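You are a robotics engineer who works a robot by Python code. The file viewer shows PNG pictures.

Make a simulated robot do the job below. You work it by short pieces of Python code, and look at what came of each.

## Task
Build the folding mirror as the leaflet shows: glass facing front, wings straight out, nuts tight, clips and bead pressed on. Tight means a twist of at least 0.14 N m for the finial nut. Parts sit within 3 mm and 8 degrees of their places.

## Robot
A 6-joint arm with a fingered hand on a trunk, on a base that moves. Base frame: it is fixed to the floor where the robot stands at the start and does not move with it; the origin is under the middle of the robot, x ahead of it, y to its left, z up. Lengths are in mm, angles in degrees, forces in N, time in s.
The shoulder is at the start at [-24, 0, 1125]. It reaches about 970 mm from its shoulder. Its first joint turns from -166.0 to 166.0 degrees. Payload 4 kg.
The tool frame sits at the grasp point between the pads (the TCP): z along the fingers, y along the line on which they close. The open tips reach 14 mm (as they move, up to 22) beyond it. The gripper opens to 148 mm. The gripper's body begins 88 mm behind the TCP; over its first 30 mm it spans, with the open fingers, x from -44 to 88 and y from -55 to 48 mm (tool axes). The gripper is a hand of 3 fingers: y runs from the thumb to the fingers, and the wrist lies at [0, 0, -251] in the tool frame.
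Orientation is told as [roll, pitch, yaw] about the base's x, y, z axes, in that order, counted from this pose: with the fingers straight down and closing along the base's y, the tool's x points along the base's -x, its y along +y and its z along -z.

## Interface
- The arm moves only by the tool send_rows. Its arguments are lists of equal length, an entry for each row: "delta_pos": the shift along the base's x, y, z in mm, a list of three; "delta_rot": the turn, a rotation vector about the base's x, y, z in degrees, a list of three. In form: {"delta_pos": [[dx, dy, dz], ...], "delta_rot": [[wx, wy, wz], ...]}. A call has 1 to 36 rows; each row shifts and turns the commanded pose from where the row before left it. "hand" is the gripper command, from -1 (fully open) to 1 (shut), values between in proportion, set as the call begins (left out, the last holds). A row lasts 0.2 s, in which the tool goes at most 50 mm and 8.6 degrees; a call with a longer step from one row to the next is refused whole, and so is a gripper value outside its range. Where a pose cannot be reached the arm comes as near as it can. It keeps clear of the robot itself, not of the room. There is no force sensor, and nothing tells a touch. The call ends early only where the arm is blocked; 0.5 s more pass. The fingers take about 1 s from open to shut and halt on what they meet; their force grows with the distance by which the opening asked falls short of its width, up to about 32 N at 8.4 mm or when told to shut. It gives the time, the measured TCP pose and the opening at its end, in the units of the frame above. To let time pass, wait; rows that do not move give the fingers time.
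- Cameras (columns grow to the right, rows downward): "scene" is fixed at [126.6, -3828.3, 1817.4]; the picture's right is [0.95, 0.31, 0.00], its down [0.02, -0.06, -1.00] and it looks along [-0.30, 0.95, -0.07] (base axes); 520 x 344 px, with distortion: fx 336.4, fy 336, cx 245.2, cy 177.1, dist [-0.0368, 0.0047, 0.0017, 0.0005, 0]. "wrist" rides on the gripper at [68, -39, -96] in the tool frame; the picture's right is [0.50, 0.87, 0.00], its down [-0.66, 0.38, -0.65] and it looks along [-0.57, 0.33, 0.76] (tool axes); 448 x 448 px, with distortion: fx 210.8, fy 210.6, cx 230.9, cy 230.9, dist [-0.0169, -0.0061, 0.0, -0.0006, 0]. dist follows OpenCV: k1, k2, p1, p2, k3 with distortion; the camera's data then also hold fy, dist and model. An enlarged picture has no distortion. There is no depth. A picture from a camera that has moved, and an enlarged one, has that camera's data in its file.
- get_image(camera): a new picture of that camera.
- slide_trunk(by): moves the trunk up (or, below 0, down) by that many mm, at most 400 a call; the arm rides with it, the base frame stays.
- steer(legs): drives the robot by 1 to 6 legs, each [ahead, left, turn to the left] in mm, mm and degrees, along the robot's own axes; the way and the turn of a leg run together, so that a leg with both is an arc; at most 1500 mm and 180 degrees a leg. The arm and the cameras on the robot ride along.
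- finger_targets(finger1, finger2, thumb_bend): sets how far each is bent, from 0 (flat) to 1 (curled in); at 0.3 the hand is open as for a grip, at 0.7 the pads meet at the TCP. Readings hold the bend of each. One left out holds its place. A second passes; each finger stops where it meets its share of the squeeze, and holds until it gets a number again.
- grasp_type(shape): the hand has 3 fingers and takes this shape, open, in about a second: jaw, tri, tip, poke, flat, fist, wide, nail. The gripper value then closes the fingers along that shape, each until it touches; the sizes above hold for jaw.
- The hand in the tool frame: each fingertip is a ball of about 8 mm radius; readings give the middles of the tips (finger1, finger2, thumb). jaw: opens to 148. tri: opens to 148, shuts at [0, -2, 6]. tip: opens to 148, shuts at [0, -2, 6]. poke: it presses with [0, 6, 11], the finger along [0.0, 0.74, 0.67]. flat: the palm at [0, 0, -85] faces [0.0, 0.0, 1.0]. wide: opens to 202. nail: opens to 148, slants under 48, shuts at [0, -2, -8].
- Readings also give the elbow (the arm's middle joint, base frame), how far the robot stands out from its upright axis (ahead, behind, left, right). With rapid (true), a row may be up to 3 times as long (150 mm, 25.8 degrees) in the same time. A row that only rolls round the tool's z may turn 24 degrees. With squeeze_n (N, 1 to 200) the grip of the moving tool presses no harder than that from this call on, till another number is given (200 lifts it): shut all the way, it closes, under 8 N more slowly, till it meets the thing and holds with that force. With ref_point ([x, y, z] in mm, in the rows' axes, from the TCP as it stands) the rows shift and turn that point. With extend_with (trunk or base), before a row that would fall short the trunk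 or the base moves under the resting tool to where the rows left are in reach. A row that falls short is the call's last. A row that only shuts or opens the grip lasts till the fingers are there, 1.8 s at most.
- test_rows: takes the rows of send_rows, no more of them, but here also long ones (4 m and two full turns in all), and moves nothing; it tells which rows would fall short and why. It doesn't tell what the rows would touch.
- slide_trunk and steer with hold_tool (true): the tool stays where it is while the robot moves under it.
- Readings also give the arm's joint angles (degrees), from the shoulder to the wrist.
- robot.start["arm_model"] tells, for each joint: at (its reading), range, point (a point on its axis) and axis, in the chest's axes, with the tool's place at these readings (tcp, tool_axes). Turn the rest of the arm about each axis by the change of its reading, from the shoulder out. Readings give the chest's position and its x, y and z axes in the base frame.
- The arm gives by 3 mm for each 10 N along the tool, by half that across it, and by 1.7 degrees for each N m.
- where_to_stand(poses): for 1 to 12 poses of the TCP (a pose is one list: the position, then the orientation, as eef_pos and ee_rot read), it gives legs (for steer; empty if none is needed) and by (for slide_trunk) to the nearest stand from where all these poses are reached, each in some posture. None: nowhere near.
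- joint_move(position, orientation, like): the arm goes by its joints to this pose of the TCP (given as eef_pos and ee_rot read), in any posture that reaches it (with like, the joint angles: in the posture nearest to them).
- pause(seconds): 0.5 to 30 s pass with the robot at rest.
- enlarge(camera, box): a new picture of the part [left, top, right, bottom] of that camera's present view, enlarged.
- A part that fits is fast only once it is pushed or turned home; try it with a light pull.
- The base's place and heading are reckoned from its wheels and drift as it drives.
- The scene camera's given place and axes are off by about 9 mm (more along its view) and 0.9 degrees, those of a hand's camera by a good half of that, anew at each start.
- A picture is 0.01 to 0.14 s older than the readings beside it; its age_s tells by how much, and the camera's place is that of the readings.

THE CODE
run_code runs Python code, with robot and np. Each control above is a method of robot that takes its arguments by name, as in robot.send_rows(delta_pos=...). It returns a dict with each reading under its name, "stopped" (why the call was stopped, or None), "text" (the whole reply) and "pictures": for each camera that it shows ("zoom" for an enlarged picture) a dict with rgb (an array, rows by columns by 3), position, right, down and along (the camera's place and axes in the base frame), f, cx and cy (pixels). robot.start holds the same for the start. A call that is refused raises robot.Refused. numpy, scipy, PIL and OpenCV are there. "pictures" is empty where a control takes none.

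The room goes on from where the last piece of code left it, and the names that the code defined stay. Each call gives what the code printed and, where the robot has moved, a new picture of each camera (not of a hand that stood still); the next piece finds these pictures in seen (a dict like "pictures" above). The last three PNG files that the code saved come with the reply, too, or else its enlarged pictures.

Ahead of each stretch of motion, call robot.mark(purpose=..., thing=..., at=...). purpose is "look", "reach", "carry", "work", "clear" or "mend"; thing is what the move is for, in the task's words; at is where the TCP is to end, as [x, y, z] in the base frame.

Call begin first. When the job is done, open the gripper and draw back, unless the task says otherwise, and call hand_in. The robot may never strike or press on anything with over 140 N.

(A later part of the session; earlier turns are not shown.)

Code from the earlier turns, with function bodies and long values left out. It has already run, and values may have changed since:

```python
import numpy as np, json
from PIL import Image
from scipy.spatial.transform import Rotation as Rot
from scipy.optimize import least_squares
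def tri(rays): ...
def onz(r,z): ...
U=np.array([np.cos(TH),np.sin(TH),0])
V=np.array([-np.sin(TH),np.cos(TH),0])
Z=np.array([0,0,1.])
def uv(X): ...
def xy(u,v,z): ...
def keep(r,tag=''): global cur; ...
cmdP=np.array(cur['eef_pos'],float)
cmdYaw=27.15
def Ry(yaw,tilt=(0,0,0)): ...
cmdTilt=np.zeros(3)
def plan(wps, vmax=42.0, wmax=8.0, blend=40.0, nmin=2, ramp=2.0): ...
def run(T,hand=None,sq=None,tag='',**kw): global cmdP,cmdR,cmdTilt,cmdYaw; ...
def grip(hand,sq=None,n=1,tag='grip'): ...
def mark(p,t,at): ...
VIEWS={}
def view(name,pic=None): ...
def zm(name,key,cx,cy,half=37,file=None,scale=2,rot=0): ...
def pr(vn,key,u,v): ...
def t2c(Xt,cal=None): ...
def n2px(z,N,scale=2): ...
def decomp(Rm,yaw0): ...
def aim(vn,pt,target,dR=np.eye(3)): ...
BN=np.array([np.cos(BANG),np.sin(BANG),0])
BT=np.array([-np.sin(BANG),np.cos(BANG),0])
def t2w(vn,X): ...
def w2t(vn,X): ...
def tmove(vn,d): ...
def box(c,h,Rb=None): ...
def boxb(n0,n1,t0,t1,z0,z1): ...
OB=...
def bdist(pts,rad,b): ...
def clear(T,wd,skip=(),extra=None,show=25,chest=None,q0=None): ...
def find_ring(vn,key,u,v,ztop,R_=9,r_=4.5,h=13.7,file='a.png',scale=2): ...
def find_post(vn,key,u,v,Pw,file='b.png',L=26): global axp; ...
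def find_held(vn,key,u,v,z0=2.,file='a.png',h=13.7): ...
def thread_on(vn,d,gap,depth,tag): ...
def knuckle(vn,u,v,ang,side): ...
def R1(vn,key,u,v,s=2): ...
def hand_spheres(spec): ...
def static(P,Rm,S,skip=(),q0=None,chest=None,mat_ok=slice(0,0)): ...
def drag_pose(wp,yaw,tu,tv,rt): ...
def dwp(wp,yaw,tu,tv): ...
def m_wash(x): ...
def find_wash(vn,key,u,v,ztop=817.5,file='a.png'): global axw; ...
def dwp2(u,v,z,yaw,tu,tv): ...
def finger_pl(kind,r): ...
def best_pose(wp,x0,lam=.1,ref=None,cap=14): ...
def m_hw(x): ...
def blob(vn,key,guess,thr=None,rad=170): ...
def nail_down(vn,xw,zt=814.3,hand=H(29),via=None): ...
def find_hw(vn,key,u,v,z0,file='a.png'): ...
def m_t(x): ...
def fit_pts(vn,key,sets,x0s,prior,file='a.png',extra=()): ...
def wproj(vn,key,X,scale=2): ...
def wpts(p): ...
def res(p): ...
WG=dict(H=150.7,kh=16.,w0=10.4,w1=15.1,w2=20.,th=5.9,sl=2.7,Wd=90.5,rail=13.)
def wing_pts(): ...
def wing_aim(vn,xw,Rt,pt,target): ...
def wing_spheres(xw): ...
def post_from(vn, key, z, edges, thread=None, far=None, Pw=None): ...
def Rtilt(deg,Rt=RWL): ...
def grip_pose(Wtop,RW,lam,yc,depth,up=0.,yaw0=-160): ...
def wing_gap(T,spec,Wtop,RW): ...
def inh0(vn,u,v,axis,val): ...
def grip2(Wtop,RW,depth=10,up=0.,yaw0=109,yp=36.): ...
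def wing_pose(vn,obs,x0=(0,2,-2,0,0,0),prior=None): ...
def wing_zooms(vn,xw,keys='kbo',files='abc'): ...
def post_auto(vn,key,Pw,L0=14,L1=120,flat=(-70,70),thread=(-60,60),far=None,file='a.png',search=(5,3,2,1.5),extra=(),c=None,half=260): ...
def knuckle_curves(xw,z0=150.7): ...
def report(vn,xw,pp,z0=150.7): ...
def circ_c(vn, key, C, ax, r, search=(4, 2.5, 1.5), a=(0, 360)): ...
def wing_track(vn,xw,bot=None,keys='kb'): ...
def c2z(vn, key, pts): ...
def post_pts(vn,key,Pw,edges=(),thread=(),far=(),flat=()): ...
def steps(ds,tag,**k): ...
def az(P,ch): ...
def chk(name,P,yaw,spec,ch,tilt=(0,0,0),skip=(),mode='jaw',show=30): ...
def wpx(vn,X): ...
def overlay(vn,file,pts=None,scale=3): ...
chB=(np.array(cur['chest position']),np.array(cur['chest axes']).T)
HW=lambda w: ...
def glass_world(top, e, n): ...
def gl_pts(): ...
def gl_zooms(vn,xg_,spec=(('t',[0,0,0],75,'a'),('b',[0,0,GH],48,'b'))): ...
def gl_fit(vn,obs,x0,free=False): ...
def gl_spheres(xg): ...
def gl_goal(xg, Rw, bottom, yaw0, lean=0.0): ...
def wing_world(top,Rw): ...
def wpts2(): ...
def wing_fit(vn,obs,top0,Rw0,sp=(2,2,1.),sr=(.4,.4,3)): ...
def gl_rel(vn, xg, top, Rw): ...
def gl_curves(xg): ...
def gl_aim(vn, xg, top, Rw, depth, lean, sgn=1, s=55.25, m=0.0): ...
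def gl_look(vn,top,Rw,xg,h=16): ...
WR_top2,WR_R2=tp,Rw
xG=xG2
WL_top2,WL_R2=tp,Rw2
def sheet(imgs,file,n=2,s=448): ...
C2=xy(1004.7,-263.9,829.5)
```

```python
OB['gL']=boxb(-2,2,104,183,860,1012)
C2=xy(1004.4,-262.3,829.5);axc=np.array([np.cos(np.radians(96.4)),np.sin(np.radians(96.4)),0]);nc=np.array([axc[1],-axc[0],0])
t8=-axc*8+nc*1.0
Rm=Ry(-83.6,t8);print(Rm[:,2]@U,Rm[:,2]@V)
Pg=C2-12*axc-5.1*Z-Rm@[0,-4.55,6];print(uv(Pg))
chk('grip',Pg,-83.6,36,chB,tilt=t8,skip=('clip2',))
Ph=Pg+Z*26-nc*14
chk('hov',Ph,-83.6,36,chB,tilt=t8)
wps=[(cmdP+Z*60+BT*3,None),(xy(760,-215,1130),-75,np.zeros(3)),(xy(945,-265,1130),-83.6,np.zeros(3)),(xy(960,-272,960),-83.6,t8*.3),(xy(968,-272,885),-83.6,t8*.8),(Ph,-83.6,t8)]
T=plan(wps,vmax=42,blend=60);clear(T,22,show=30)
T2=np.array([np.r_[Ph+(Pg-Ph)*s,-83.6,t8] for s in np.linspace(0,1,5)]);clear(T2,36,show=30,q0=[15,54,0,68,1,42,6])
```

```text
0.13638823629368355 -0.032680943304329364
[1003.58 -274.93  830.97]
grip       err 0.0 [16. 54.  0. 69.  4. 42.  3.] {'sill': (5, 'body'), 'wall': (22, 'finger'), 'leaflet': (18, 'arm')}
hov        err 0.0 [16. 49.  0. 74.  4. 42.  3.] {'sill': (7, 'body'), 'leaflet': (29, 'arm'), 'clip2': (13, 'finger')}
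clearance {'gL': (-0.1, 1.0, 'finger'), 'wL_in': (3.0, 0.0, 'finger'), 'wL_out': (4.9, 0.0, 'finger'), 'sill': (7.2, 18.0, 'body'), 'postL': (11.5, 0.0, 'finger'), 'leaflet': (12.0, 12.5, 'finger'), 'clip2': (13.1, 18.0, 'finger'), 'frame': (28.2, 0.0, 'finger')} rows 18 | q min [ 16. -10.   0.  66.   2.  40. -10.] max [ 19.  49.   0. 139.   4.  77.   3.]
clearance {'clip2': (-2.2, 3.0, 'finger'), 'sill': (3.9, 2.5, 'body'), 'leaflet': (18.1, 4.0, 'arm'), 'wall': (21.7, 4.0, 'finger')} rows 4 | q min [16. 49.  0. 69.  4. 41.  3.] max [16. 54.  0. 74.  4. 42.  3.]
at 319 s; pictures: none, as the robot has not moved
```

```python
mark('clear','wing glass',cmdP+Z*60)
r=grip(HW(22),tag='gB_rel');print(r['fingertips'])
wps=[(cmdP+Z*70+BT*2,None),(xy(760,-215,1140),-75,np.zeros(3)),(xy(948,-265,1142),-83.6,np.zeros(3)),(xy(958,-272,960),-83.6,t8*.3),(xy(968,-272,885),-83.6,t8*.8),(Ph,-83.6,t8)]
T=plan(wps,vmax=42,blend=50);clear(T,22,show=30);print([uv(t[:3]).round() for t in T[:6]])
vn='gB_rel';view(vn)['sp']=(1.5,.2)
n=t2c(xG[:3])[0]*VIEWS[vn]['pic']['f']+[230.9,230.9];zm(vn,'t',n[0],n[1],75,'c.png')
```

```text
gB_rel t 319.7 pos [647.1, 136.8, 999.2] uv [ 638.68 -171.89  999.2 ] rot [-2.2, 0.4, -71.2] w 22.0 j [16.7, -4.5, 0.0, 139.0, 3.4, 40.4, -10.1] stop None
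   err(meas-cmd) uv [-0.06  0.25 -1.61] rot [0.09 0.32 0.12] chest [338.0, 60.8, 1130.3]
[[16.4, 9.1, 5.4], [-16.6, 10.3, 6.3], [0.0, -18.9, 6.3]]
clearance {'gL': (-0.1, 1.0, 'finger'), 'wL_in': (3.0, 0.0, 'finger'), 'wL_out': (4.9, 0.0, 'finger'), 'sill': (7.2, 19.0, 'body'), 'postL': (11.5, 0.0, 'finger'), 'leaflet': (12.7, 13.5, 'finger'), 'clip2': (13.1, 19.0, 'finger'), 'frame': (28.2, 0.0, 'finger')} rows 19 | q min [ 16. -11.   0.  63.   2.  40. -10.] max [ 19.  49.   0. 139.   4.  79.   3.]
[array([ 639., -172., 1001.]), array([ 639., -172., 1011.]), array([ 639., -171., 1041.]), array([ 655., -176., 1075.]), array([ 686., -188., 1098.]), array([ 719., -200., 1117.])]
at 320 s; pictures: scene, wrist, c.png
```

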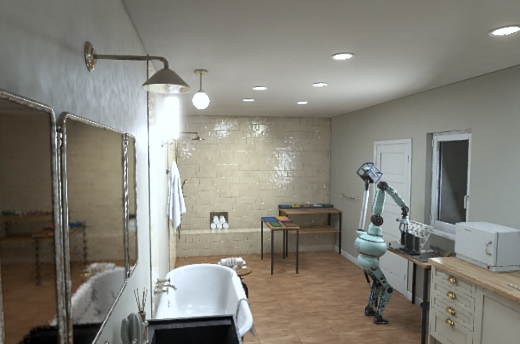

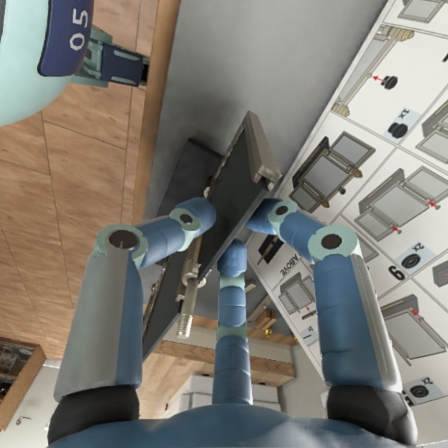

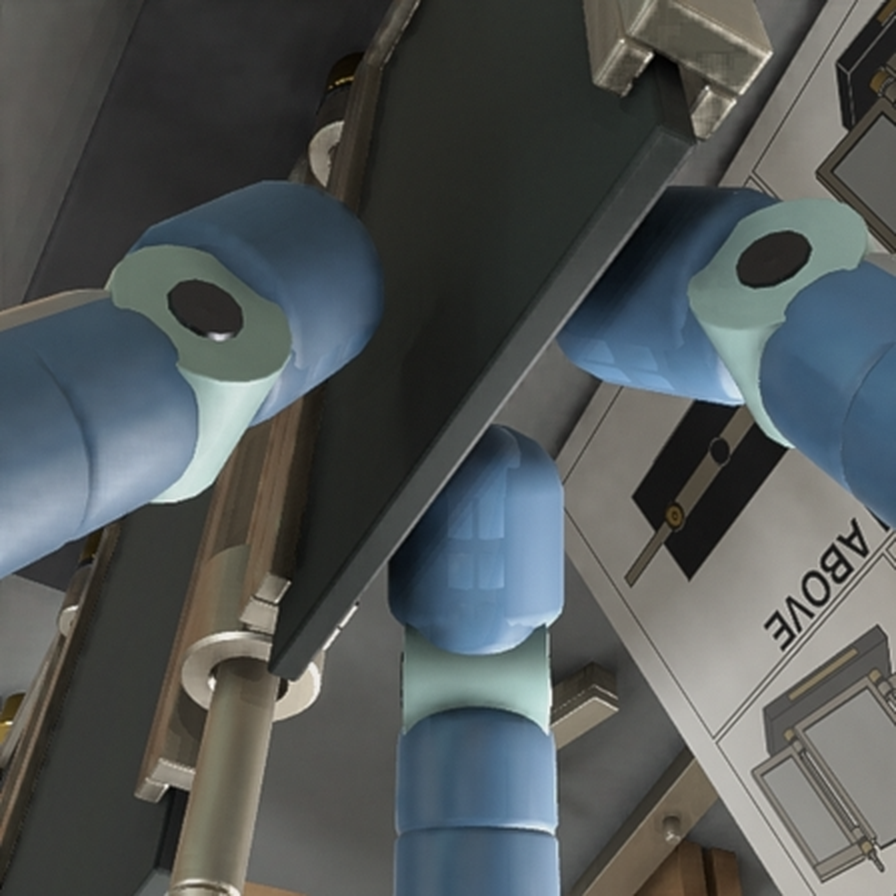

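```python
wps[2]=(xy(956,-265,1145),-83.6,np.zeros(3))
T=plan(wps,vmax=42,blend=50);clear(T,22,show=25)
mark('reach','clip',Pg)
r=run(T,tag='c2_hov')
vn='c2_hov';view(vn)['sp']=(1.5,.2)
n=wpx(vn,C2)[0][0];zm(vn,'c',n[0]+5,n[1]-10,70,'a.png')
```

```text
clearance {'gL': (-0.1, 1.0, 'finger'), 'wL_in': (3.0, 0.0, 'finger'), 'wL_out': (4.9, 0.0, 'finger'), 'sill': (7.2, 19.0, 'body'), 'postL': (11.5, 0.0, 'finger'), 'clip2': (13.1, 19.0, 'finger'), 'leaflet': (15.5, 13.5, 'finger')} rows 19 | q min [ 16. -11.   0.  61.   2.  40. -10.] max [ 19.  49.   0. 139.   4.  81.   4.]
c2_hov t 324.0 pos [1005.8, 208.8, 856.9] uv [ 990.97 -270.58  856.9 ] rot [7.9, 1.1, -83.4] w 22.2 j [16.3, 49.4, 0.0, 73.8, 3.8, 41.5, 2.8] stop None
   err(meas-cmd) uv [ 0.5  -0.58 -0.07] rot [0.09 0.11 0.13] chest [338.0, 60.8, 1130.3]
at 324 s; pictures: scene, wrist, a.png
```

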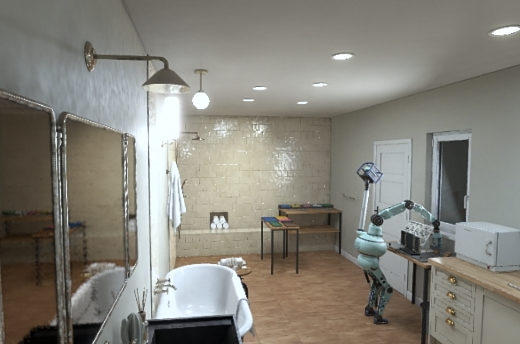

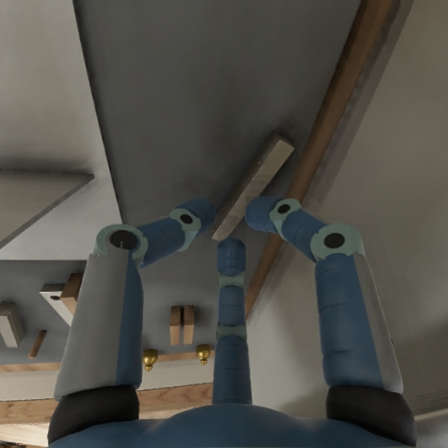

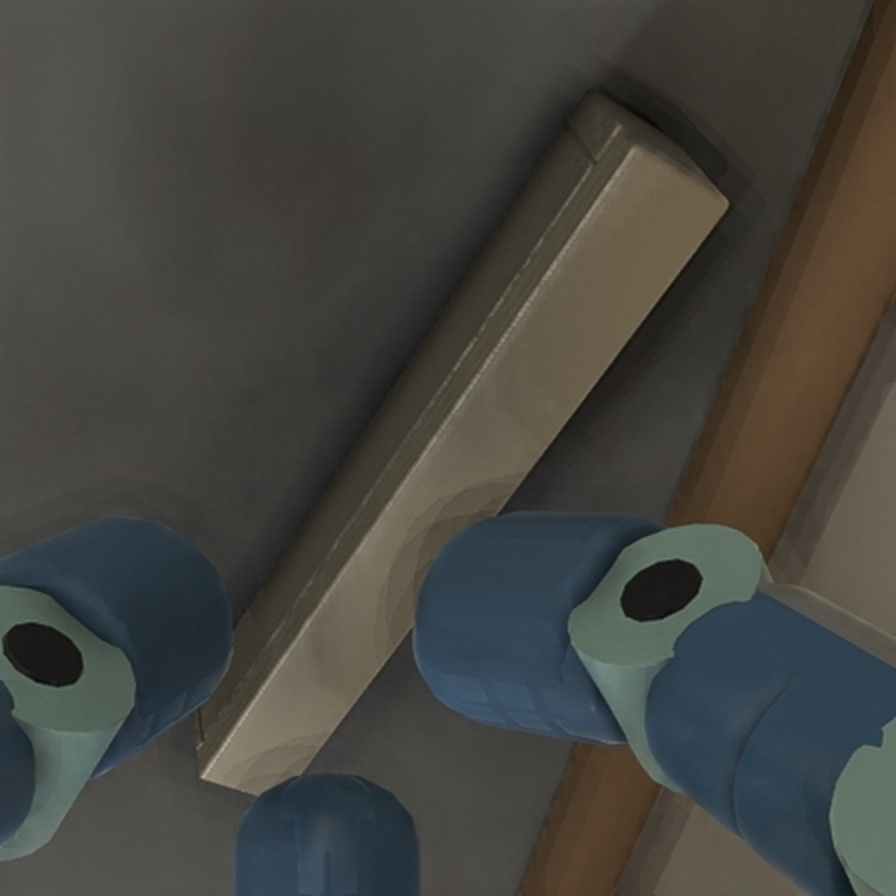

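```python
vn='c2_hov'
def clipM(L,W,Hc,tp=4.7,ew=4.):
    M={}
    for sx,a in ((1,'N'),(-1,'F')):
        for sy,b in ((-1,'c'),(1,'o')):
            M['T'+a+b]=np.array([sx*L/2,sy*W/2,0]);M['B'+a+b]=np.array([sx*L/2,sy*W/2,Hc]);M['S'+a+b]=np.array([sx*L/2,sy*W/2,tp])
            M['E'+a+b]=np.array([sx*(L/2-ew),sy*W/2,tp]);M['G'+a+b]=np.array([sx*(L/2-ew),sy*W/2,Hc])
    return M
oc=dict(TNc=(638,142),TNo=(732,203),TFc=(197,779),BNc=(591,87),SNc=(618,122),ENc=(596,163),GNc=(565,124),SFc=(196,750))
def f(x):
    M=clipM(*x[3:8]);Rw=Ry(x[2]);c=xy(x[0],x[1],814+x[5])
    return np.concatenate([(wproj(vn,'c',c+Rw@M[k])[0]-px)/2 for k,px in oc.items()])
s=least_squares(f,[1004,-262,-83.6,87,11.5,15.5,4.7,4]);print(s.x.round(2),(s.fun*2).round(1),np.sqrt(np.diag(np.linalg.inv(s.jac.T@s.jac))).round(2))
```

```text
[1005.68 -264.45  -83.94   89.27   12.02   15.42    5.25    4.11] [-0.7  0.8 -0.   0.1  0.9 -0.3 -0.5 -0.5  2.5  0.5 -2.2 -1.2  0.8  0.3 -0.8  0.3] [0.2  0.27 0.15 0.38 0.3  0.42 0.35 0.16]
at 324 s; pictures: none, as the robot has not moved
```

```python
CL=dict(L=89.5,W=11.9,Hc=15.4,tp=5.1,ew=4.3)
C2=xy(1005.7,-264.45,829.4);axc=-Ry(-83.94)[:,0]*-1;nc=Ry(-83.94)[:,1];print(axc,nc)
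OB['clip2']=box(C2-Z*7.7,[44.8,6,7.7],np.array([axc,nc,Z]).T)
tgt=C2-15*axc-4.9*Z
dR=Rot.from_rotvec([0,0,np.radians(-.45)]).as_matrix()
w=aim(vn,np.array([0,-4.3,6.]),tgt,dR);print(uv(w[0]),w[1:],uv(w[0]-cmdP))
d=w[0]-cmdP
wps=[(cmdP+d*[.35,.35,.08],w[1],w[2]),(cmdP+d*[.62,.62,.5],w[1],w[2]),w]
T=plan(wps,vmax=7,blend=5);clear(T,54,show=25);print([uv(t[:3]).round(1) for t in T])
```

```text
[-0.11  0.99  0.  ] [0.99 0.11 0.  ]
[1002.73 -279.27  831.47] (np.float64(-84.04999999999998), array([ 1.82, -7.85,  0.  ])) [ 12.26  -9.27 -25.51]
clearance {'sill': (2.8, 3.0, 'body'), 'clip2': (3.9, 5.0, 'finger'), 'leaflet': (17.8, 7.0, 'arm'), 'wall': (20.9, 7.0, 'finger')} rows 7 | q min [16. 49.  0. 69.  3. 41.  3.] max [17. 54.  0. 74.  4. 42.  3.]
[array([ 990.5, -270. ,  857. ]), array([ 991.6, -270.9,  856.4]), array([ 994.6, -273.2,  853.9]), array([ 996.8, -274.8,  848.4]), array([ 998.7, -276.2,  842.7]), array([1000.7, -277.7,  837.1]), array([1002.2, -278.9,  832.9]), array([1002.7, -279.3,  831.5])]
at 324 s; pictures: none, as the robot has not moved
```

```python
wps=[(cmdP+d*[.3,.3,.1],w[1],w[2]),(cmdP+d*[.58,.58,.5],w[1],w[2]),w]
T=plan(wps,vmax=7,blend=5);clear(T,54,show=10)
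mark('reach','clip',w[0])
r=run(T,hand=HW(54),sq=12,tag='c2_down');print(r['fingertips'])
vn='c2_down';view(vn)['sp']=(1.5,.2);print(w2t(vn,tgt))
n=wpx(vn,C2)[0][0];zm(vn,'c',n[0]+8,n[1]-12,85,'a.png')
```

```text
clearance {'sill': (3.3, 3.0, 'body'), 'clip2': (3.7, 5.0, 'finger')} rows 7 | q min [16. 49.  0. 69.  3. 41.  3.] max [17. 54.  0. 74.  4. 42.  3.]
c2_down t 325.6 pos [1020.0, 207.1, 831.8] uv [1002.85 -278.54  831.8 ] rot [7.8, 1.1, -83.9] w 54.2 j [16.6, 53.9, 0.0, 68.7, 3.8, 42.3, 3.0] stop None
   err(meas-cmd) uv [0.12 0.73 0.33] rot [0.08 0.21 0.08] chest [336.4, 59.4, 1129.2]
[[29.9, 17.3, 6.5], [-29.9, 16.9, 5.2], [-0.2, -34.9, 5.8]]
[-1.01 -4.01  7.91]
at 326 s; pictures: scene, wrist, a.png
```

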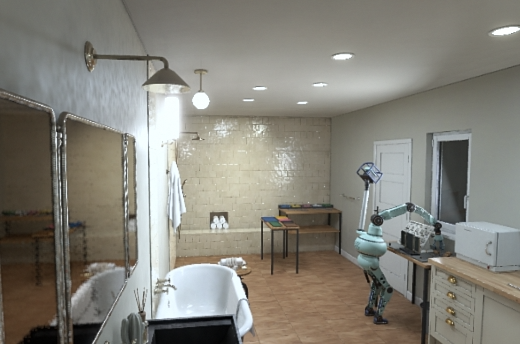

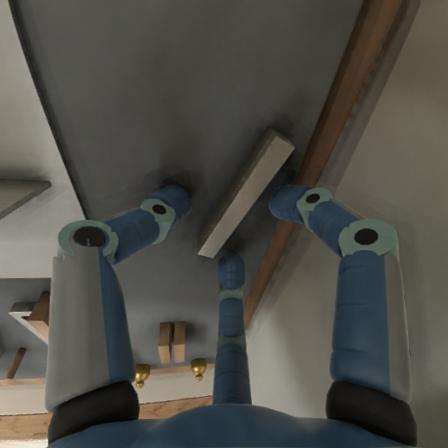

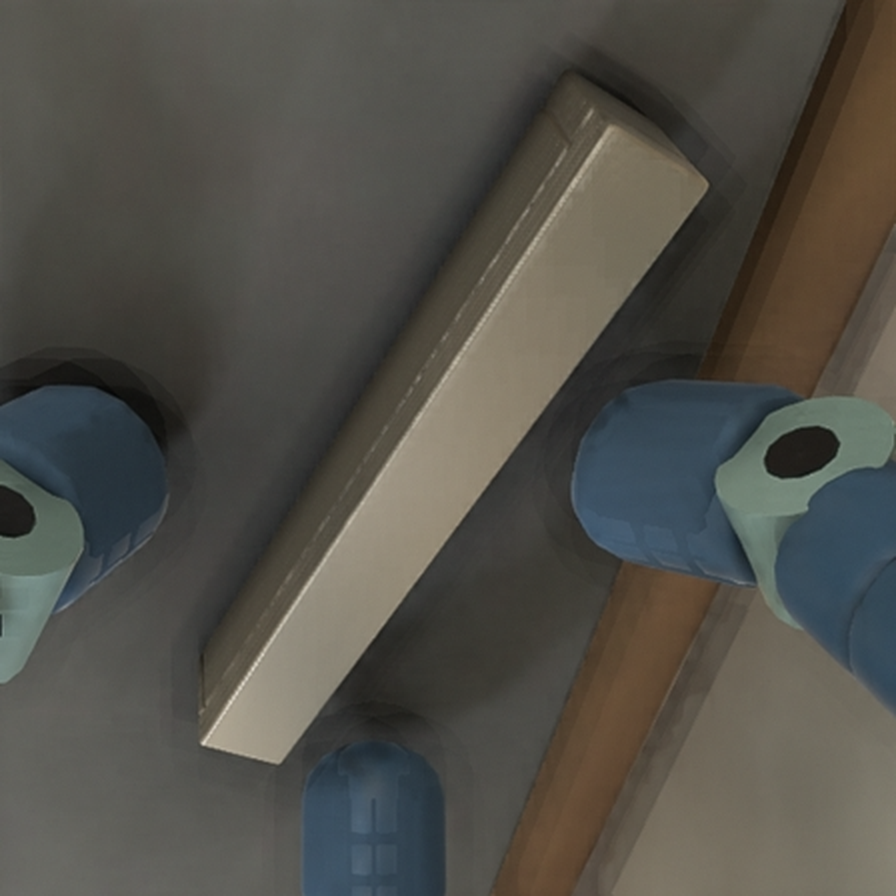

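```python
def clip_fit(vn,obs,x0,prior=None):
    M=clipM(CL['L'],CL['W'],CL['Hc'],CL['tp'],CL['ew'])
    def f(x):
        Rr=Rot.from_rotvec(np.radians(x[3:6]));r=[]
        for key,d in obs.items():
            z=VIEWS[vn]['zs'][key]
            for k,px in d.items(): r+=list((n2px(z,t2c(x[:3]+Rr.apply(M[k])),2)[0]-px)/1.5)
        return np.r_[r,prior(x) if prior else []]
    s=least_squares(f,np.array(x0,float),loss='soft_l1');x=s.x;sd=np.sqrt(np.diag(np.linalg.inv(s.jac.T@s.jac)))
    Rr=Rot.from_rotvec(np.radians(x[3:6]))
    print('clip',x.round(2),'sd',sd.round(2),'res',(s.fun*1.5).round(1),'bottom mid',(x[:3]+Rr.apply([0,0,CL['Hc']])).round(2));return x
oc=dict(TNc=(612,122),TNo=(711,184),TFc=(199,744),TFo=(279,766),BNc=(567,67),SNc=(592,105),ENc=(569,147),GNc=(545,106))
xC=clip_fit(vn,{'c':oc},[15,-4,2,-8,0,0])
Rr=Rot.from_rotvec(np.radians(xC[3:]));print(uv(t2w(vn,xC[:3])),[ (xC[:3]+Rr.apply([-15,0,h])).round(1) for h in (0,5,15.4)])
print(cur['text'][-400:])
```

```text
clip [14.35 -3.38  2.84  7.1  -0.72 -0.24] sd [0.11 0.18 0.48 0.83 0.47 0.23] res [-0.5  0.8  0.   0.4 -0.1  0.4  0.3 -0.6  1.1 -0.1  4.1 -2.1 -0.8 -1.1 -2.3  1.8] bottom mid [14.15 -5.29 18.12]
[1005.72 -264.2   829.94] [array([-0.7, -3.3,  2.7]), array([-0.7, -3.9,  7.6]), array([-0.8, -5.2, 17.9])]
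joint angles: [16.6, 53.9, 0.0, 68.7, 3.8, 42.3, 3.0]
elbow: [702.4, 147.3, 1273.7]
joints allow a turn about the tool's z of: [170.0, -170.0]
trunk travel left (down, up): [-275.0, 42.0]
robot x, y, heading: [382.2, 83.7, 28.0]
stands out: [674.0, 278.0, 331.0, 261.0]
chest position: [336.4, 59.4, 1129.2]
chest axes: [[0.8754, 0.4652, -0.1316], [-0.4693, 0.883, -0.0002], [0.1161, 0.0619, 0.9913]]
at 326 s; pictures: none, as the robot has not moved
```

```python
r=steps([-Z*.3,-Z*.8,-Z*1.5,-Z*1.5,-Z*1.5,-Z*1.5],'c2_grip',hand=1,sq=7);print(r['fingertips'],r['bend'])
vn='c2_grip';view(vn)['sp']=(1.5,.2)
zm(vn,'c',250,195,85,'a.png')
```

```text
c2_grip t 328.4 pos [1021.0, 206.8, 829.0] uv [1003.6  -279.26  829.  ] rot [7.8, 1.0, -83.9] w 16.2 j [16.6, 54.1, 0.0, 69.0, 3.8, 41.9, 2.9] stop None
   err(meas-cmd) uv [ 0.87  0.   -0.97] rot [-0.02  0.2   0.08] chest [336.9, 59.5, 1129.1]
[[4.4, 4.8, 5.5], [-7.7, 5.5, 3.5], [-0.8, -18.8, 5.2]] [0.71, 0.7, 0.63]
at 328 s; pictures: scene, wrist, a.png
```

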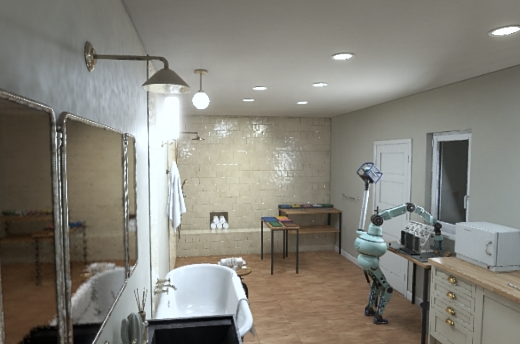

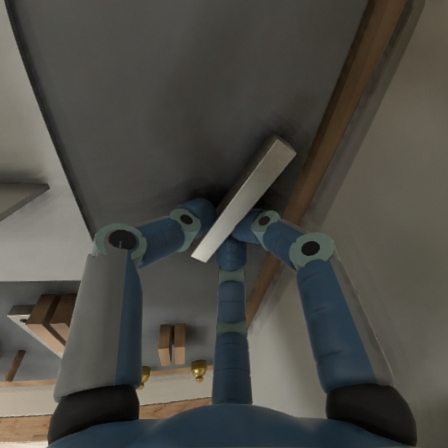

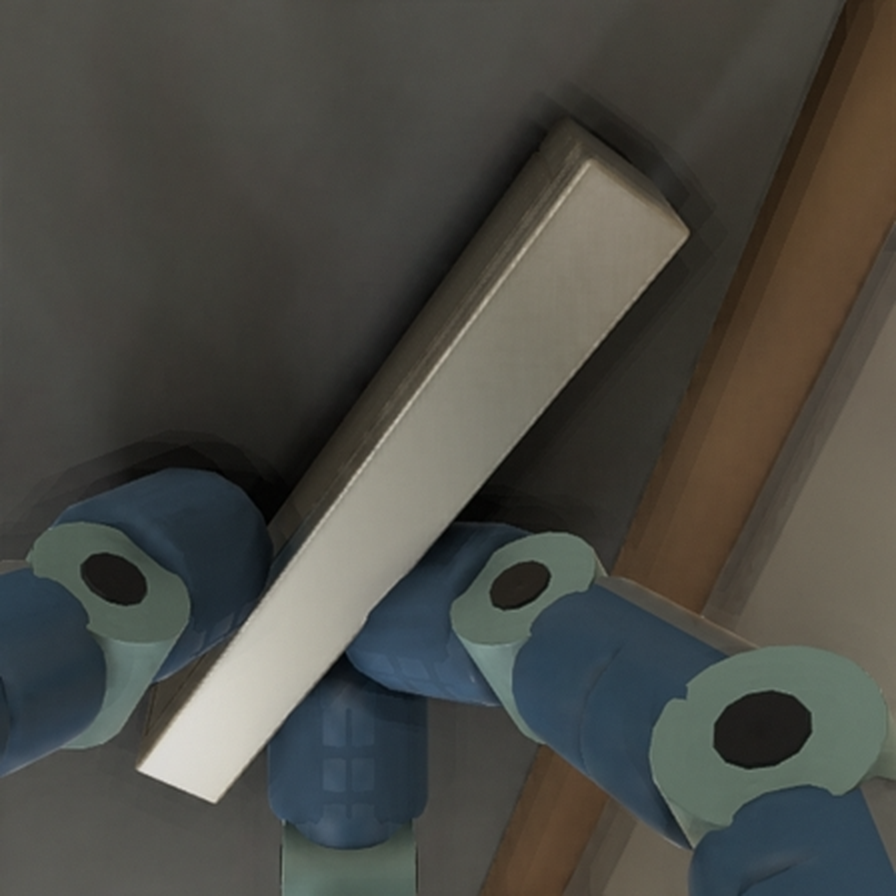

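```python
oc=dict(TNc=(591,155),TNo=(692,232),TFc=(135,769),TFo=(217,805),BNc=(566,114))
xC=clip_fit(vn,{'c':oc},xC)
r=grip(1,sq=20,n=2,tag='c2_sq');print(r['fingertips'],r['bend'])
vn='c2_sq';view(vn)['sp']=(1.5,.2);zm(vn,'c',250,195,85,'a.png')
```

```text
clip [13.58 -5.36 -0.9  -2.65 -1.69  3.05] sd [0.11 0.19 0.46 0.72 0.48 0.22] res [-0.1  0.4  0.1 -0.4  0.6  0.1 -0.7 -0.   0.1 -0.1] bottom mid [13.11 -4.66 14.48]
c2_sq t 329.0 pos [1021.4, 206.8, 828.7] uv [1003.96 -279.45  828.7 ] rot [7.9, 1.2, -83.9] w 15.2 j [16.7, 54.1, 0.0, 68.9, 3.8, 41.8, 2.9] stop None
   err(meas-cmd) uv [ 1.23 -0.18 -1.27] rot [0.19 0.12 0.08] chest [337.0, 60.7, 1130.4]
[[3.9, 4.9, 3.8], [-6.7, 4.1, 3.0], [0.4, -17.2, 5.4]] [0.71, 0.71, 0.64]
at 329 s; pictures: scene, wrist, a.png
```

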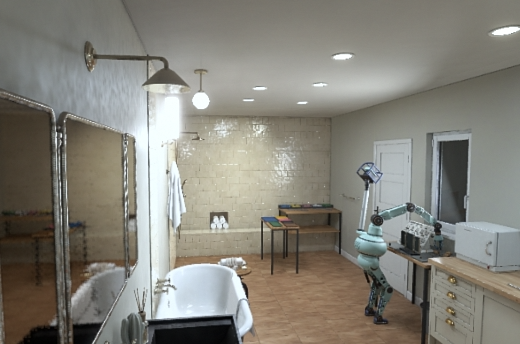

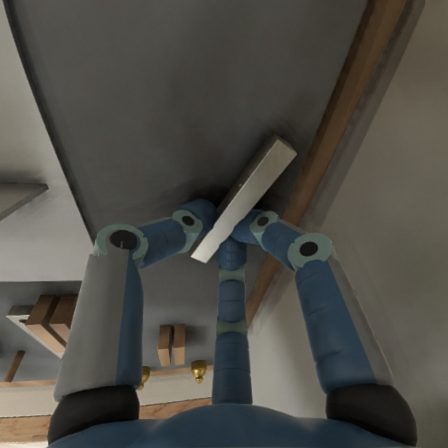

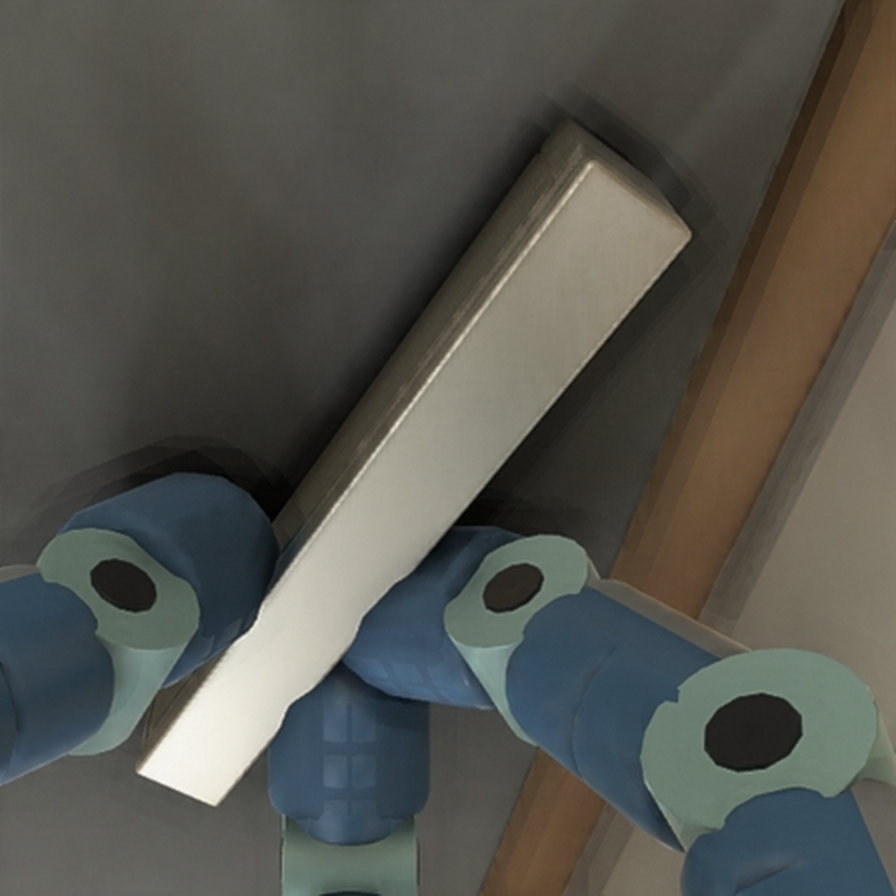

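```python
oc=dict(TNc=(591,157),TNo=(694,235),TFc=(135,772),TFo=(218,808),BNc=(566,115))
xC=clip_fit(vn,{'c':oc},xC)
def clip_sph(xc):
    Rr=Rot.from_rotvec(np.radians(xc[3:]))
    return np.array([np.r_[xc[:3]+Rr.apply([a,0,b]),6.5] for a in np.linspace(-38.5,38.5,9) for b in (5.5,9.5)])
def clip_goal(xc,top,Rw,lift,sgn,yaw0,lean=0.,s=55.25,m=0.):
    ex=-Rw[:,1]*sgn;Rc=np.array([ex,np.cross(Rw[:,2],ex),Rw[:,2]]).T@Rot.from_rotvec([0,np.radians(lean),0]).as_matrix()
    Rg=Rot.from_rotvec(np.radians(xc[3:])).as_matrix();Rt=Rc@Rg.T
    P=top+Rw@[m,-s,-lift]-Rt@(xc[:3]+Rg@[0,0,CL['Hc']]);y,t=decomp(Rt,yaw0);return P,y,t
w=clip_goal(xC,WL_top2,WL_R2,9.6+22,1,-71,s=56.25);print(uv(w[0]),w[1:])
OB.pop('clip2',None)
wps=[(cmdP+Z*10-nc*8,cmdYaw,cmdTilt),(cmdP+Z*45-nc*30,cmdYaw,cmdTilt*.9),(xy(958,-275,960),-83.6,t8*.3),(xy(956,-265,1150),-80,np.zeros(3)),(xy(760,-200,1140),-74,w[2]),(w[0]+Z*35+BT*8+BN*10,w[1],w[2]),w]
T=plan(wps,vmax=42,blend=50,ramp=3);clear(T,15,extra=clip_sph(xC),show=30);print([uv(t[:3]).round() for t in T[:6]])
```

```text
clip [13.6  -5.42 -1.7  -2.59 -1.28  2.83] sd [0.12 0.21 0.48 0.76 0.5  0.23] res [ 0.1  0.9 -0.5 -0.7  0.9  0.3 -1.1 -0.1  0.6 -0.3] bottom mid [13.24 -4.73 13.68]
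[ 641.78 -183.63 1046.35] (np.float64(-67.66788000994516), array([-0.09,  2.71,  0.  ]))
clearance {'sill': (6.3, 0.5, 'body'), 'postL': (8.4, 20.0, 'held'), 'leaflet': (16.7, 0.0, 'arm'), 'gL': (20.3, 20.0, 'held'), 'wall': (26.1, 0.0, 'finger'), 'wL_out': (29.2, 20.0, 'held'), 'wL_in': (29.8, 20.0, 'held')} rows 20 | q min [ 17. -10.   0.  59.   2.  41. -16.] max [ 20.  54.   0. 134.   4.  82.   3.]
[array([1003., -279.,  830.]), array([ 999., -278.,  835.]), array([ 988., -274.,  852.]), array([ 975., -270.,  881.]), array([ 966., -272.,  920.]), array([ 960., -274.,  959.])]
at 329 s; pictures: none, as the robot has not moved
```

```python
T0=np.array([np.r_[cmdP,cmdYaw,cmdTilt],np.r_[cmdP+Z*3-nc*.7,cmdYaw,cmdTilt]])
T=np.vstack([T0,T[1:]+np.r_[0,0,1.5,0,0,0,0]*(np.arange(1,len(T))<3)[:,None]]);clear(T,15,extra=clip_sph(xC),show=10)
mark('carry','clip',w[0]-Z*30)
r=run(T,tag='c2_wing');print(r['fingertips'])
def clip_look(vn,top,Rw,xc):
    view(vn)['sp']=(1.5,.2);WW={k:top+Rw@p for k,p in wpts2().items()}
    n=t2c(xc[:3])[0]*VIEWS[vn]['pic']['f']+[230.9,230.9];zm(vn,'c',n[0]+5,n[1]-8,85,'c.png')
    for k,f,X in (('top','a',(WW['w1M']+WW['w1P'])/2-8*Rw[:,2]),('olP','b',(WW['oiM']+WW['oiP'])/2-10*Rw[:,2])):
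        n=wpx(vn,X)[0][0];zm(vn,k,n[0],n[1],30,f+'.png')
clip_look('c2_wing',WL_top2,WL_R2,xC)
```

```text
clearance {'sill': (5.0, 1.0, 'body'), 'postL': (8.4, 21.0, 'held')} rows 21 | q min [ 17. -10.   0.  59.   2.  41. -16.] max [ 20.  54.   0. 134.   4.  82.   3.]
c2_wing t 333.7 pos [652.0, 126.9, 1044.3] uv [ 638.55 -182.93 1044.3 ] rot [-2.8, 1.0, -67.8] w 15.2 j [19.4, -8.7, 0.0, 134.1, 3.7, 50.4, -16.0] stop None
   err(meas-cmd) uv [-3.23  0.69 -2.05] rot [-0.04  0.26 -0.11] chest [336.9, 60.7, 1130.4]
[[3.9, 3.9, 5.3], [-6.1, 4.0, 3.4], [0.4, -17.2, 5.4]]
at 334 s; pictures: scene, wrist, c.png, a.png, b.png
```

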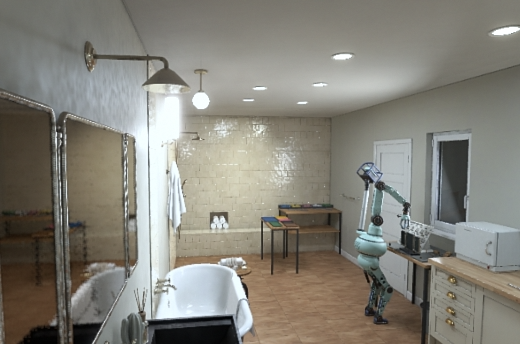

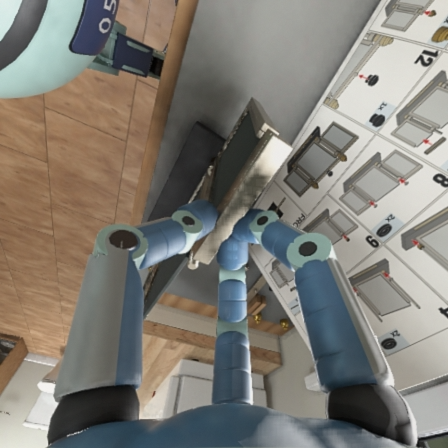

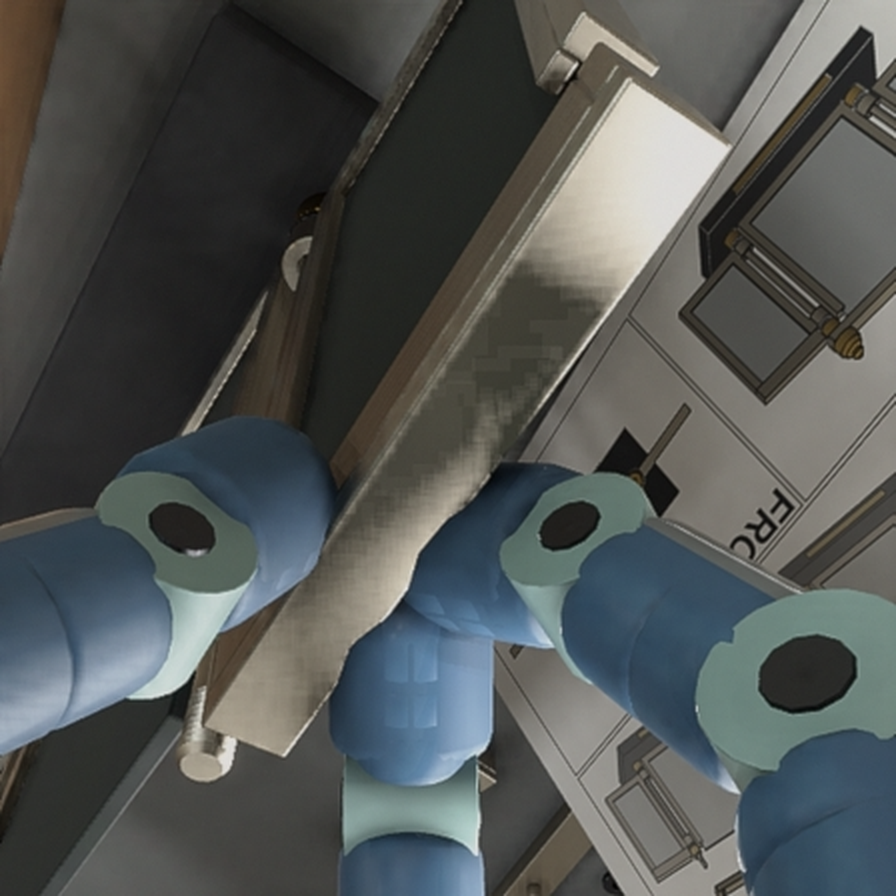

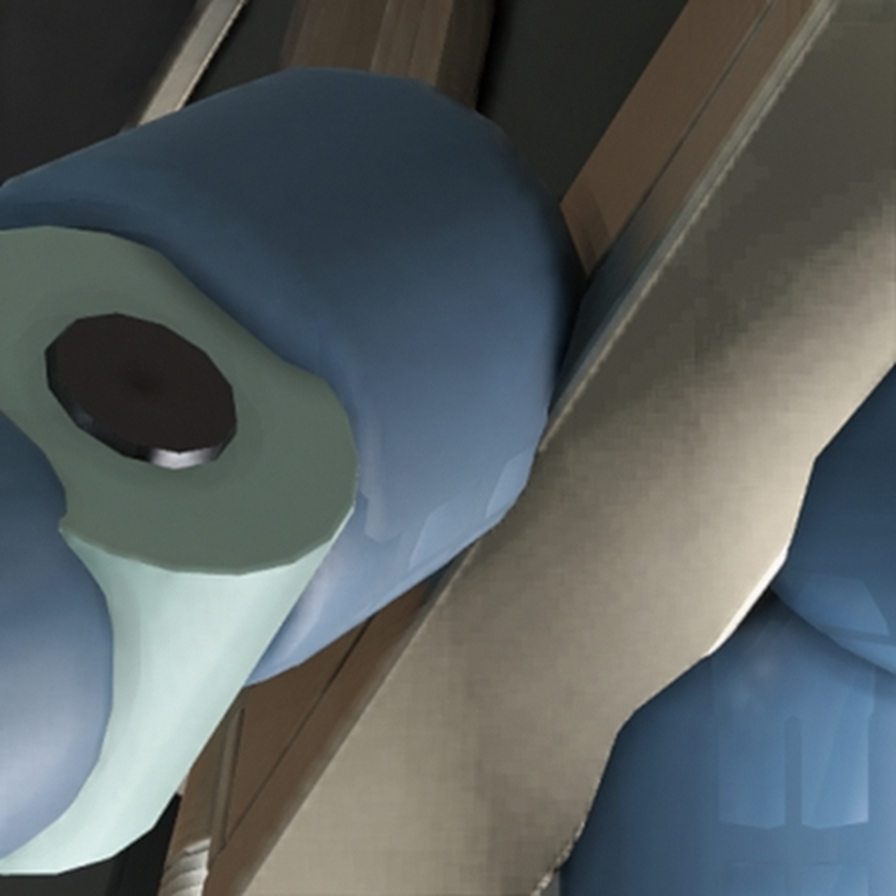

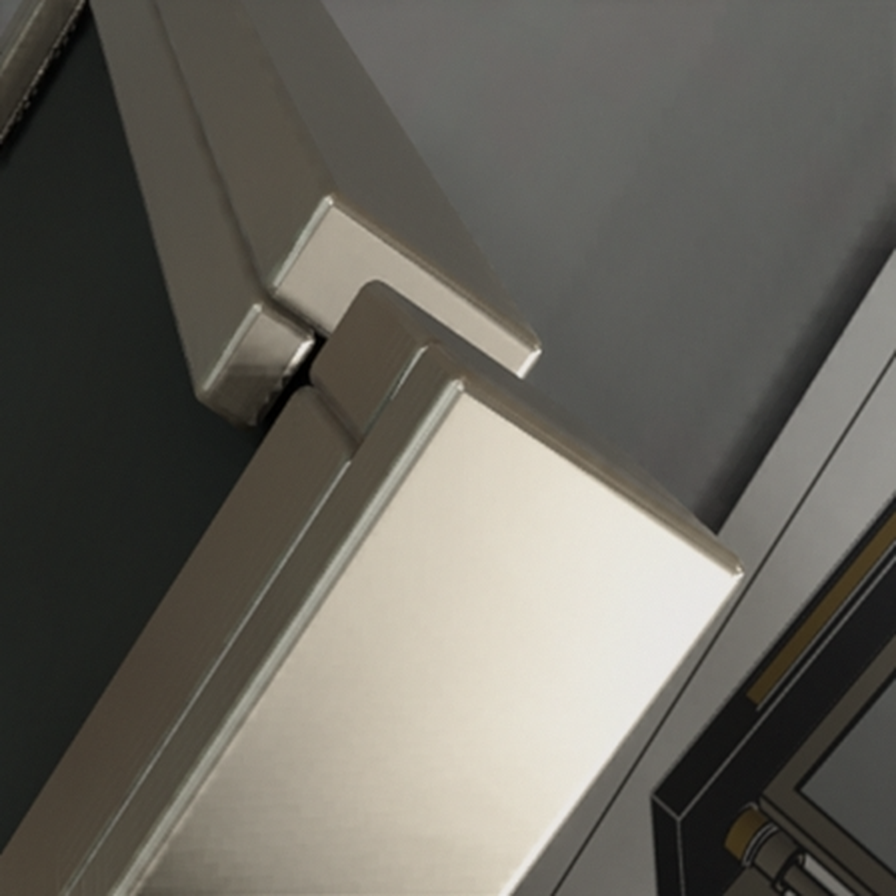

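```python
vn='c2_wing'
zm(vn,'p',197,258,16,'a.png');zm(vn,'lo',252,112,20,'b.png');zm(vn,'k',213,168,18,'c.png')
```

```text
at 334 s; pictures: a.png, b.png, c.png
```

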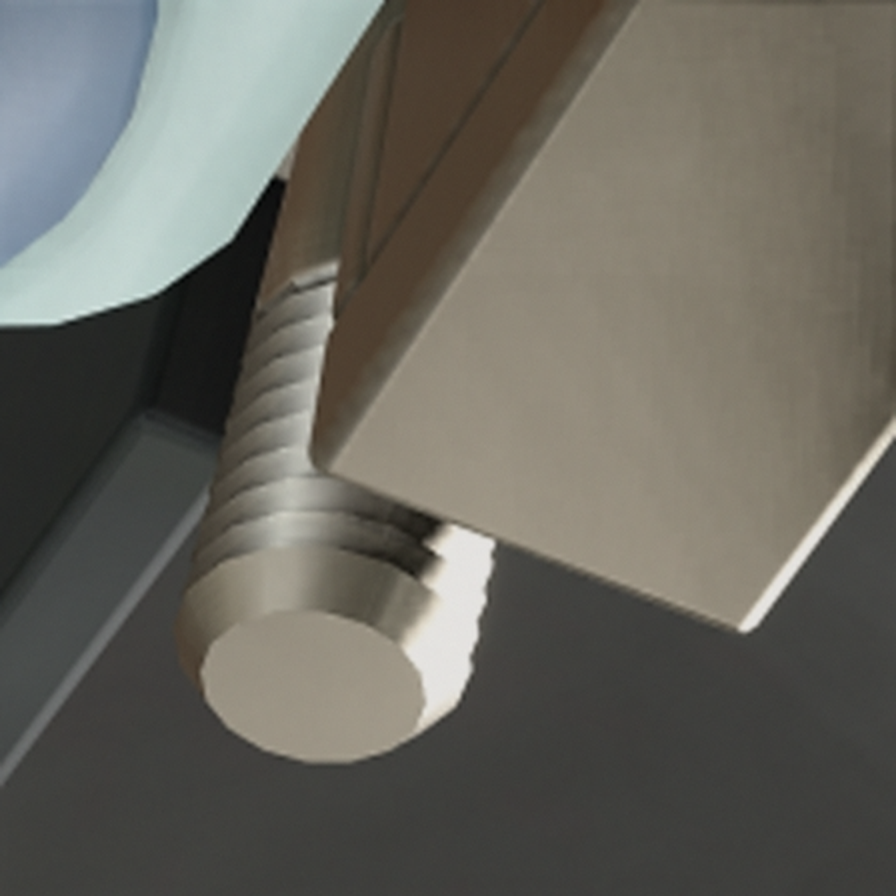

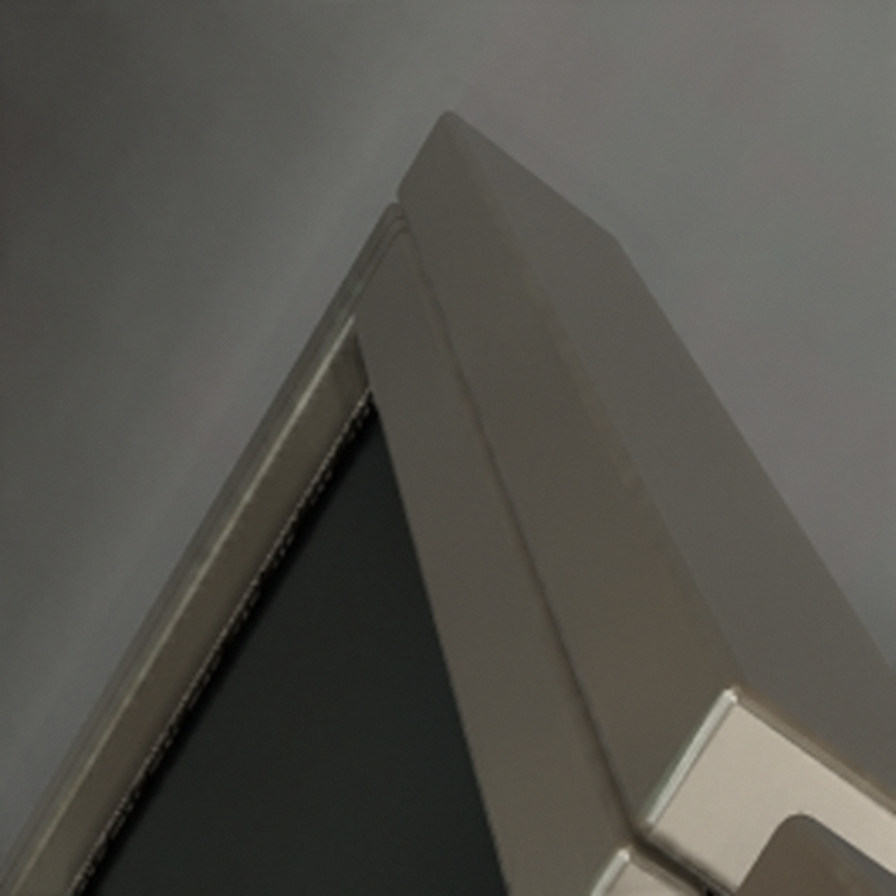

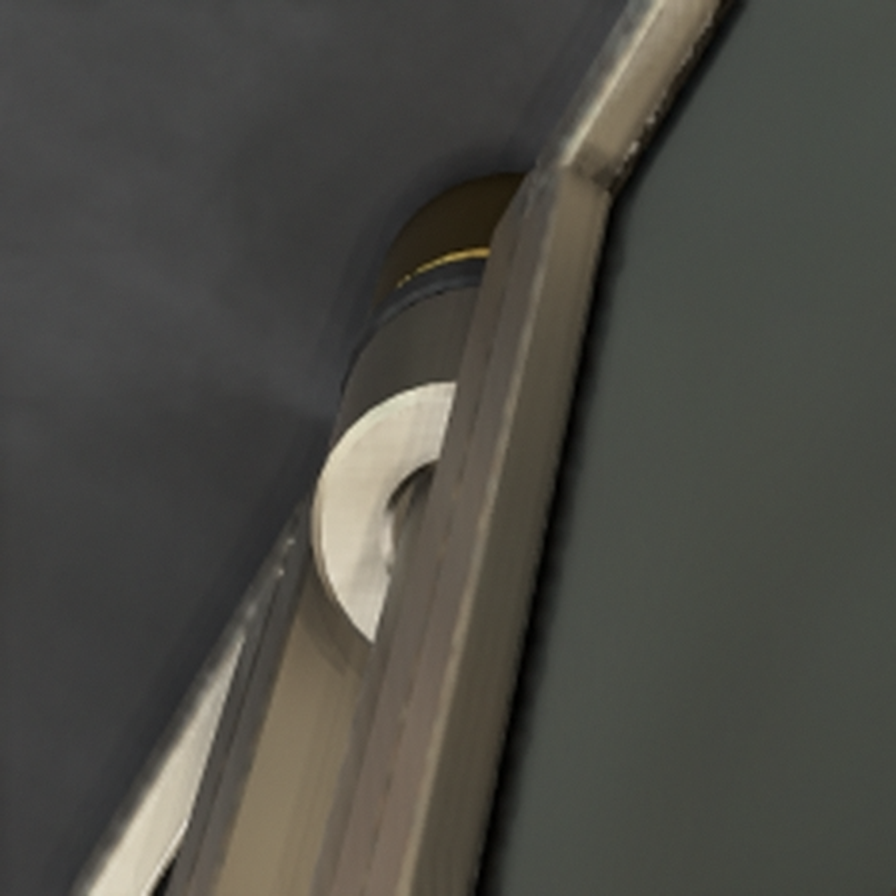

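```python
_wp2=wpts2
def wpts2():
    M=_wp2();g=WG
    M['post']=np.array([0,0,-40.6]);M['ob0M']=np.array([-g['th'],-100.1,g['H']]);M['iM']=np.array([-g['th'],-20,g['H']-g['rail']]);M['iP']=np.array([g['th'],-20,g['H']-g['rail']])
    return M
def clip_rel(vn,xc,top,Rw):
    Rr=Rot.from_rotvec(np.radians(xc[3:]));o={}
    for k,p in dict(Bx=[CL['L']/2,0,CL['Hc']],B_x=[-CL['L']/2,0,CL['Hc']],Tx=[CL['L']/2,0,0],T_x=[-CL['L']/2,0,0]).items():
        q=Rw.T@(t2w(vn,xc[:3]+Rr.apply(p))-top);o[k]=np.round([q[0],-q[1],q[2]],2)
    print(o);return o
obsW={'p':dict(post=(314,686)),'lo':dict(ob0M=(448,106),ob0P=(617,238),oM=(356,314),obM=(733,685)),'k':dict(iM=(560,160)),
 'olP':dict(obM=(331,193),obP=(544,348),oiM=(268,299),olM=(196,396),olMi=(252,434))}
tp,Rw=wing_fit(vn,obsW,WL_top2,WL_R2,sp=(2,2,.5),sr=(.3,.3,1.5))
oc={'c':dict(TNc=(632,78),TNo=(732,144),TFc=(205,726),TFo=(287,757),BNc=(600,39)),'olP':dict(TNc=(461,377),TNo=(748,574),BNc=(373,273),SNc=(428,340),GNc=(305,382),ENc=(353,457)),'p':dict(TFc=(305,466),TFo=(748,638))}
xC2=clip_fit(vn,oc,xC)
o=clip_rel(vn,xC2,tp,Rw)
print('wing yaw',np.degrees(np.arctan2(-Rw[1,1],-Rw[0,1]))-90)
```

```text
wing shift (n,t,z) [-2.08 -0.48  1.09] rot [0.11 0.02 0.32] sd [0.08 0.06 0.16 0.04 0.04 0.06] res [ 1. -2. -1. -2.  5.  2. -2. -2.  1. -0. -0.  4. -1. -1.  3.  6. -5. -5. -2.  1.  1.  4.]
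clip [14.06 -5.65 -0.9  -0.64 -4.14  1.04] sd [0.04 0.07 0.18 0.29 0.19 0.08] res [-1.1 -2.4  2.7  2.9 -4.1 -0.2 -2.8  0.5 -0.   0.7 -0.6 -3.2  3.8  0.1  0.8  0.2  1.4 -2.3 -3.4  4.8 -2.8  2.2  3.   1.4 -1.1 -3.3] bottom mid [12.95 -5.49 14.46]
{'Bx': array([ -2.39, 101.48, -25.87]), 'B_x': array([  0.05,  12.13, -30.37]), 'Tx': array([ -1.83, 102.27, -41.24]), 'T_x': array([  0.61,  12.92, -45.74])}
wing yaw 19.82628764164977
at 334 s; pictures: none, as the robot has not moved
```

```python
obsW0={'t':dict(olM=(590,78),olMi=(624,97),oiM=(629,35),obP=(775,53),oiP=(738,89),olP=(704,142),lipM=(269,572),webM=(237,617),lipMi=(291,580))}
tp0,Rw0=wing_fit('gB_rel',obsW0,WL_top2,WL_R2,sp=(2,2,1),sr=(.3,.3,1.5))
for k,px in dict(TN=(662,126),TNb=(694,143),TF=(267,671),TFb=(295,681)).items():
    o_,d_=pr('gB_rel','t',*px);o_=Rw0.T@(o_-tp0);d_=Rw0.T@d_
    print(k,[(o_+d_*(z-o_[2])/d_[2]).round(2) for z in (-9.,-10.)])
obsW0={'t':dict(olM=(592,74),olMi=(620,91),oiM=(631,26),obP=(779,48),oiP=(738,88),olP=(724,119),lipM=(249,597),webM=(214,648),lipMi=(269,604))}
tp0,Rw0=wing_fit('gA_rel',obsW0,WR_top2,WR_R2,sp=(2,2,1),sr=(.3,.3,1.5))
for k,px in dict(TN=(684,108),TNb=(723,128),TF=(257,696),TFb=(286,707)).items():
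    o_,d_=pr('gA_rel','t',*px);o_=Rw0.T@(o_-tp0);d_=Rw0.T@d_
    print(k,[(o_+d_*(z-o_[2])/d_[2]).round(2) for z in (-9.,-10.)])
```

```text
wing shift (n,t,z) [-0.35 -0.62  0.13] rot [-0.03  0.    0.27] sd [0.31 0.25 0.4  0.29 0.3  0.23] res [ 2.  2. -0.  0. -5. -3. -2. -1.  1.  8.  2. -1. -1. -2. -0.  1.  2. -0.]
TN [array([ -1.69, -93.24,  -9.  ]), array([ -2.06, -93.62, -10.  ])]
TNb [array([  1.39, -93.26,  -9.  ]), array([  0.98, -93.64, -10.  ])]
TF [array([ -2.05, -14.12,  -9.  ]), array([ -2.42, -15.37, -10.  ])]
TFb [array([  1.46, -14.08,  -9.  ]), array([  1.05, -15.33, -10.  ])]
wing shift (n,t,z) [0.99 1.26 0.16] rot [ 0.13 -0.    0.29] sd [0.33 0.25 0.42 0.32 0.3  0.26] res [ -1.   0.   4.   1.  -6.  -3.   1.  -5.   6.   3. -16.  20.  -2.  -1.   0.  -2.   4.   1.]
TN [array([ -1.15, -94.49,  -9.  ]), array([ -1.55, -94.79, -10.  ])]
TNb [array([  2.42, -94.61,  -9.  ]), array([  1.98, -94.91, -10.  ])]
TF [array([ -1.42, -15.16,  -9.  ]), array([ -1.82, -16.35, -10.  ])]
TFb [array([  2.17, -14.96,  -9.  ]), array([  1.73, -16.16, -10.  ])]
at 334 s; pictures: none, as the robot has not moved
```

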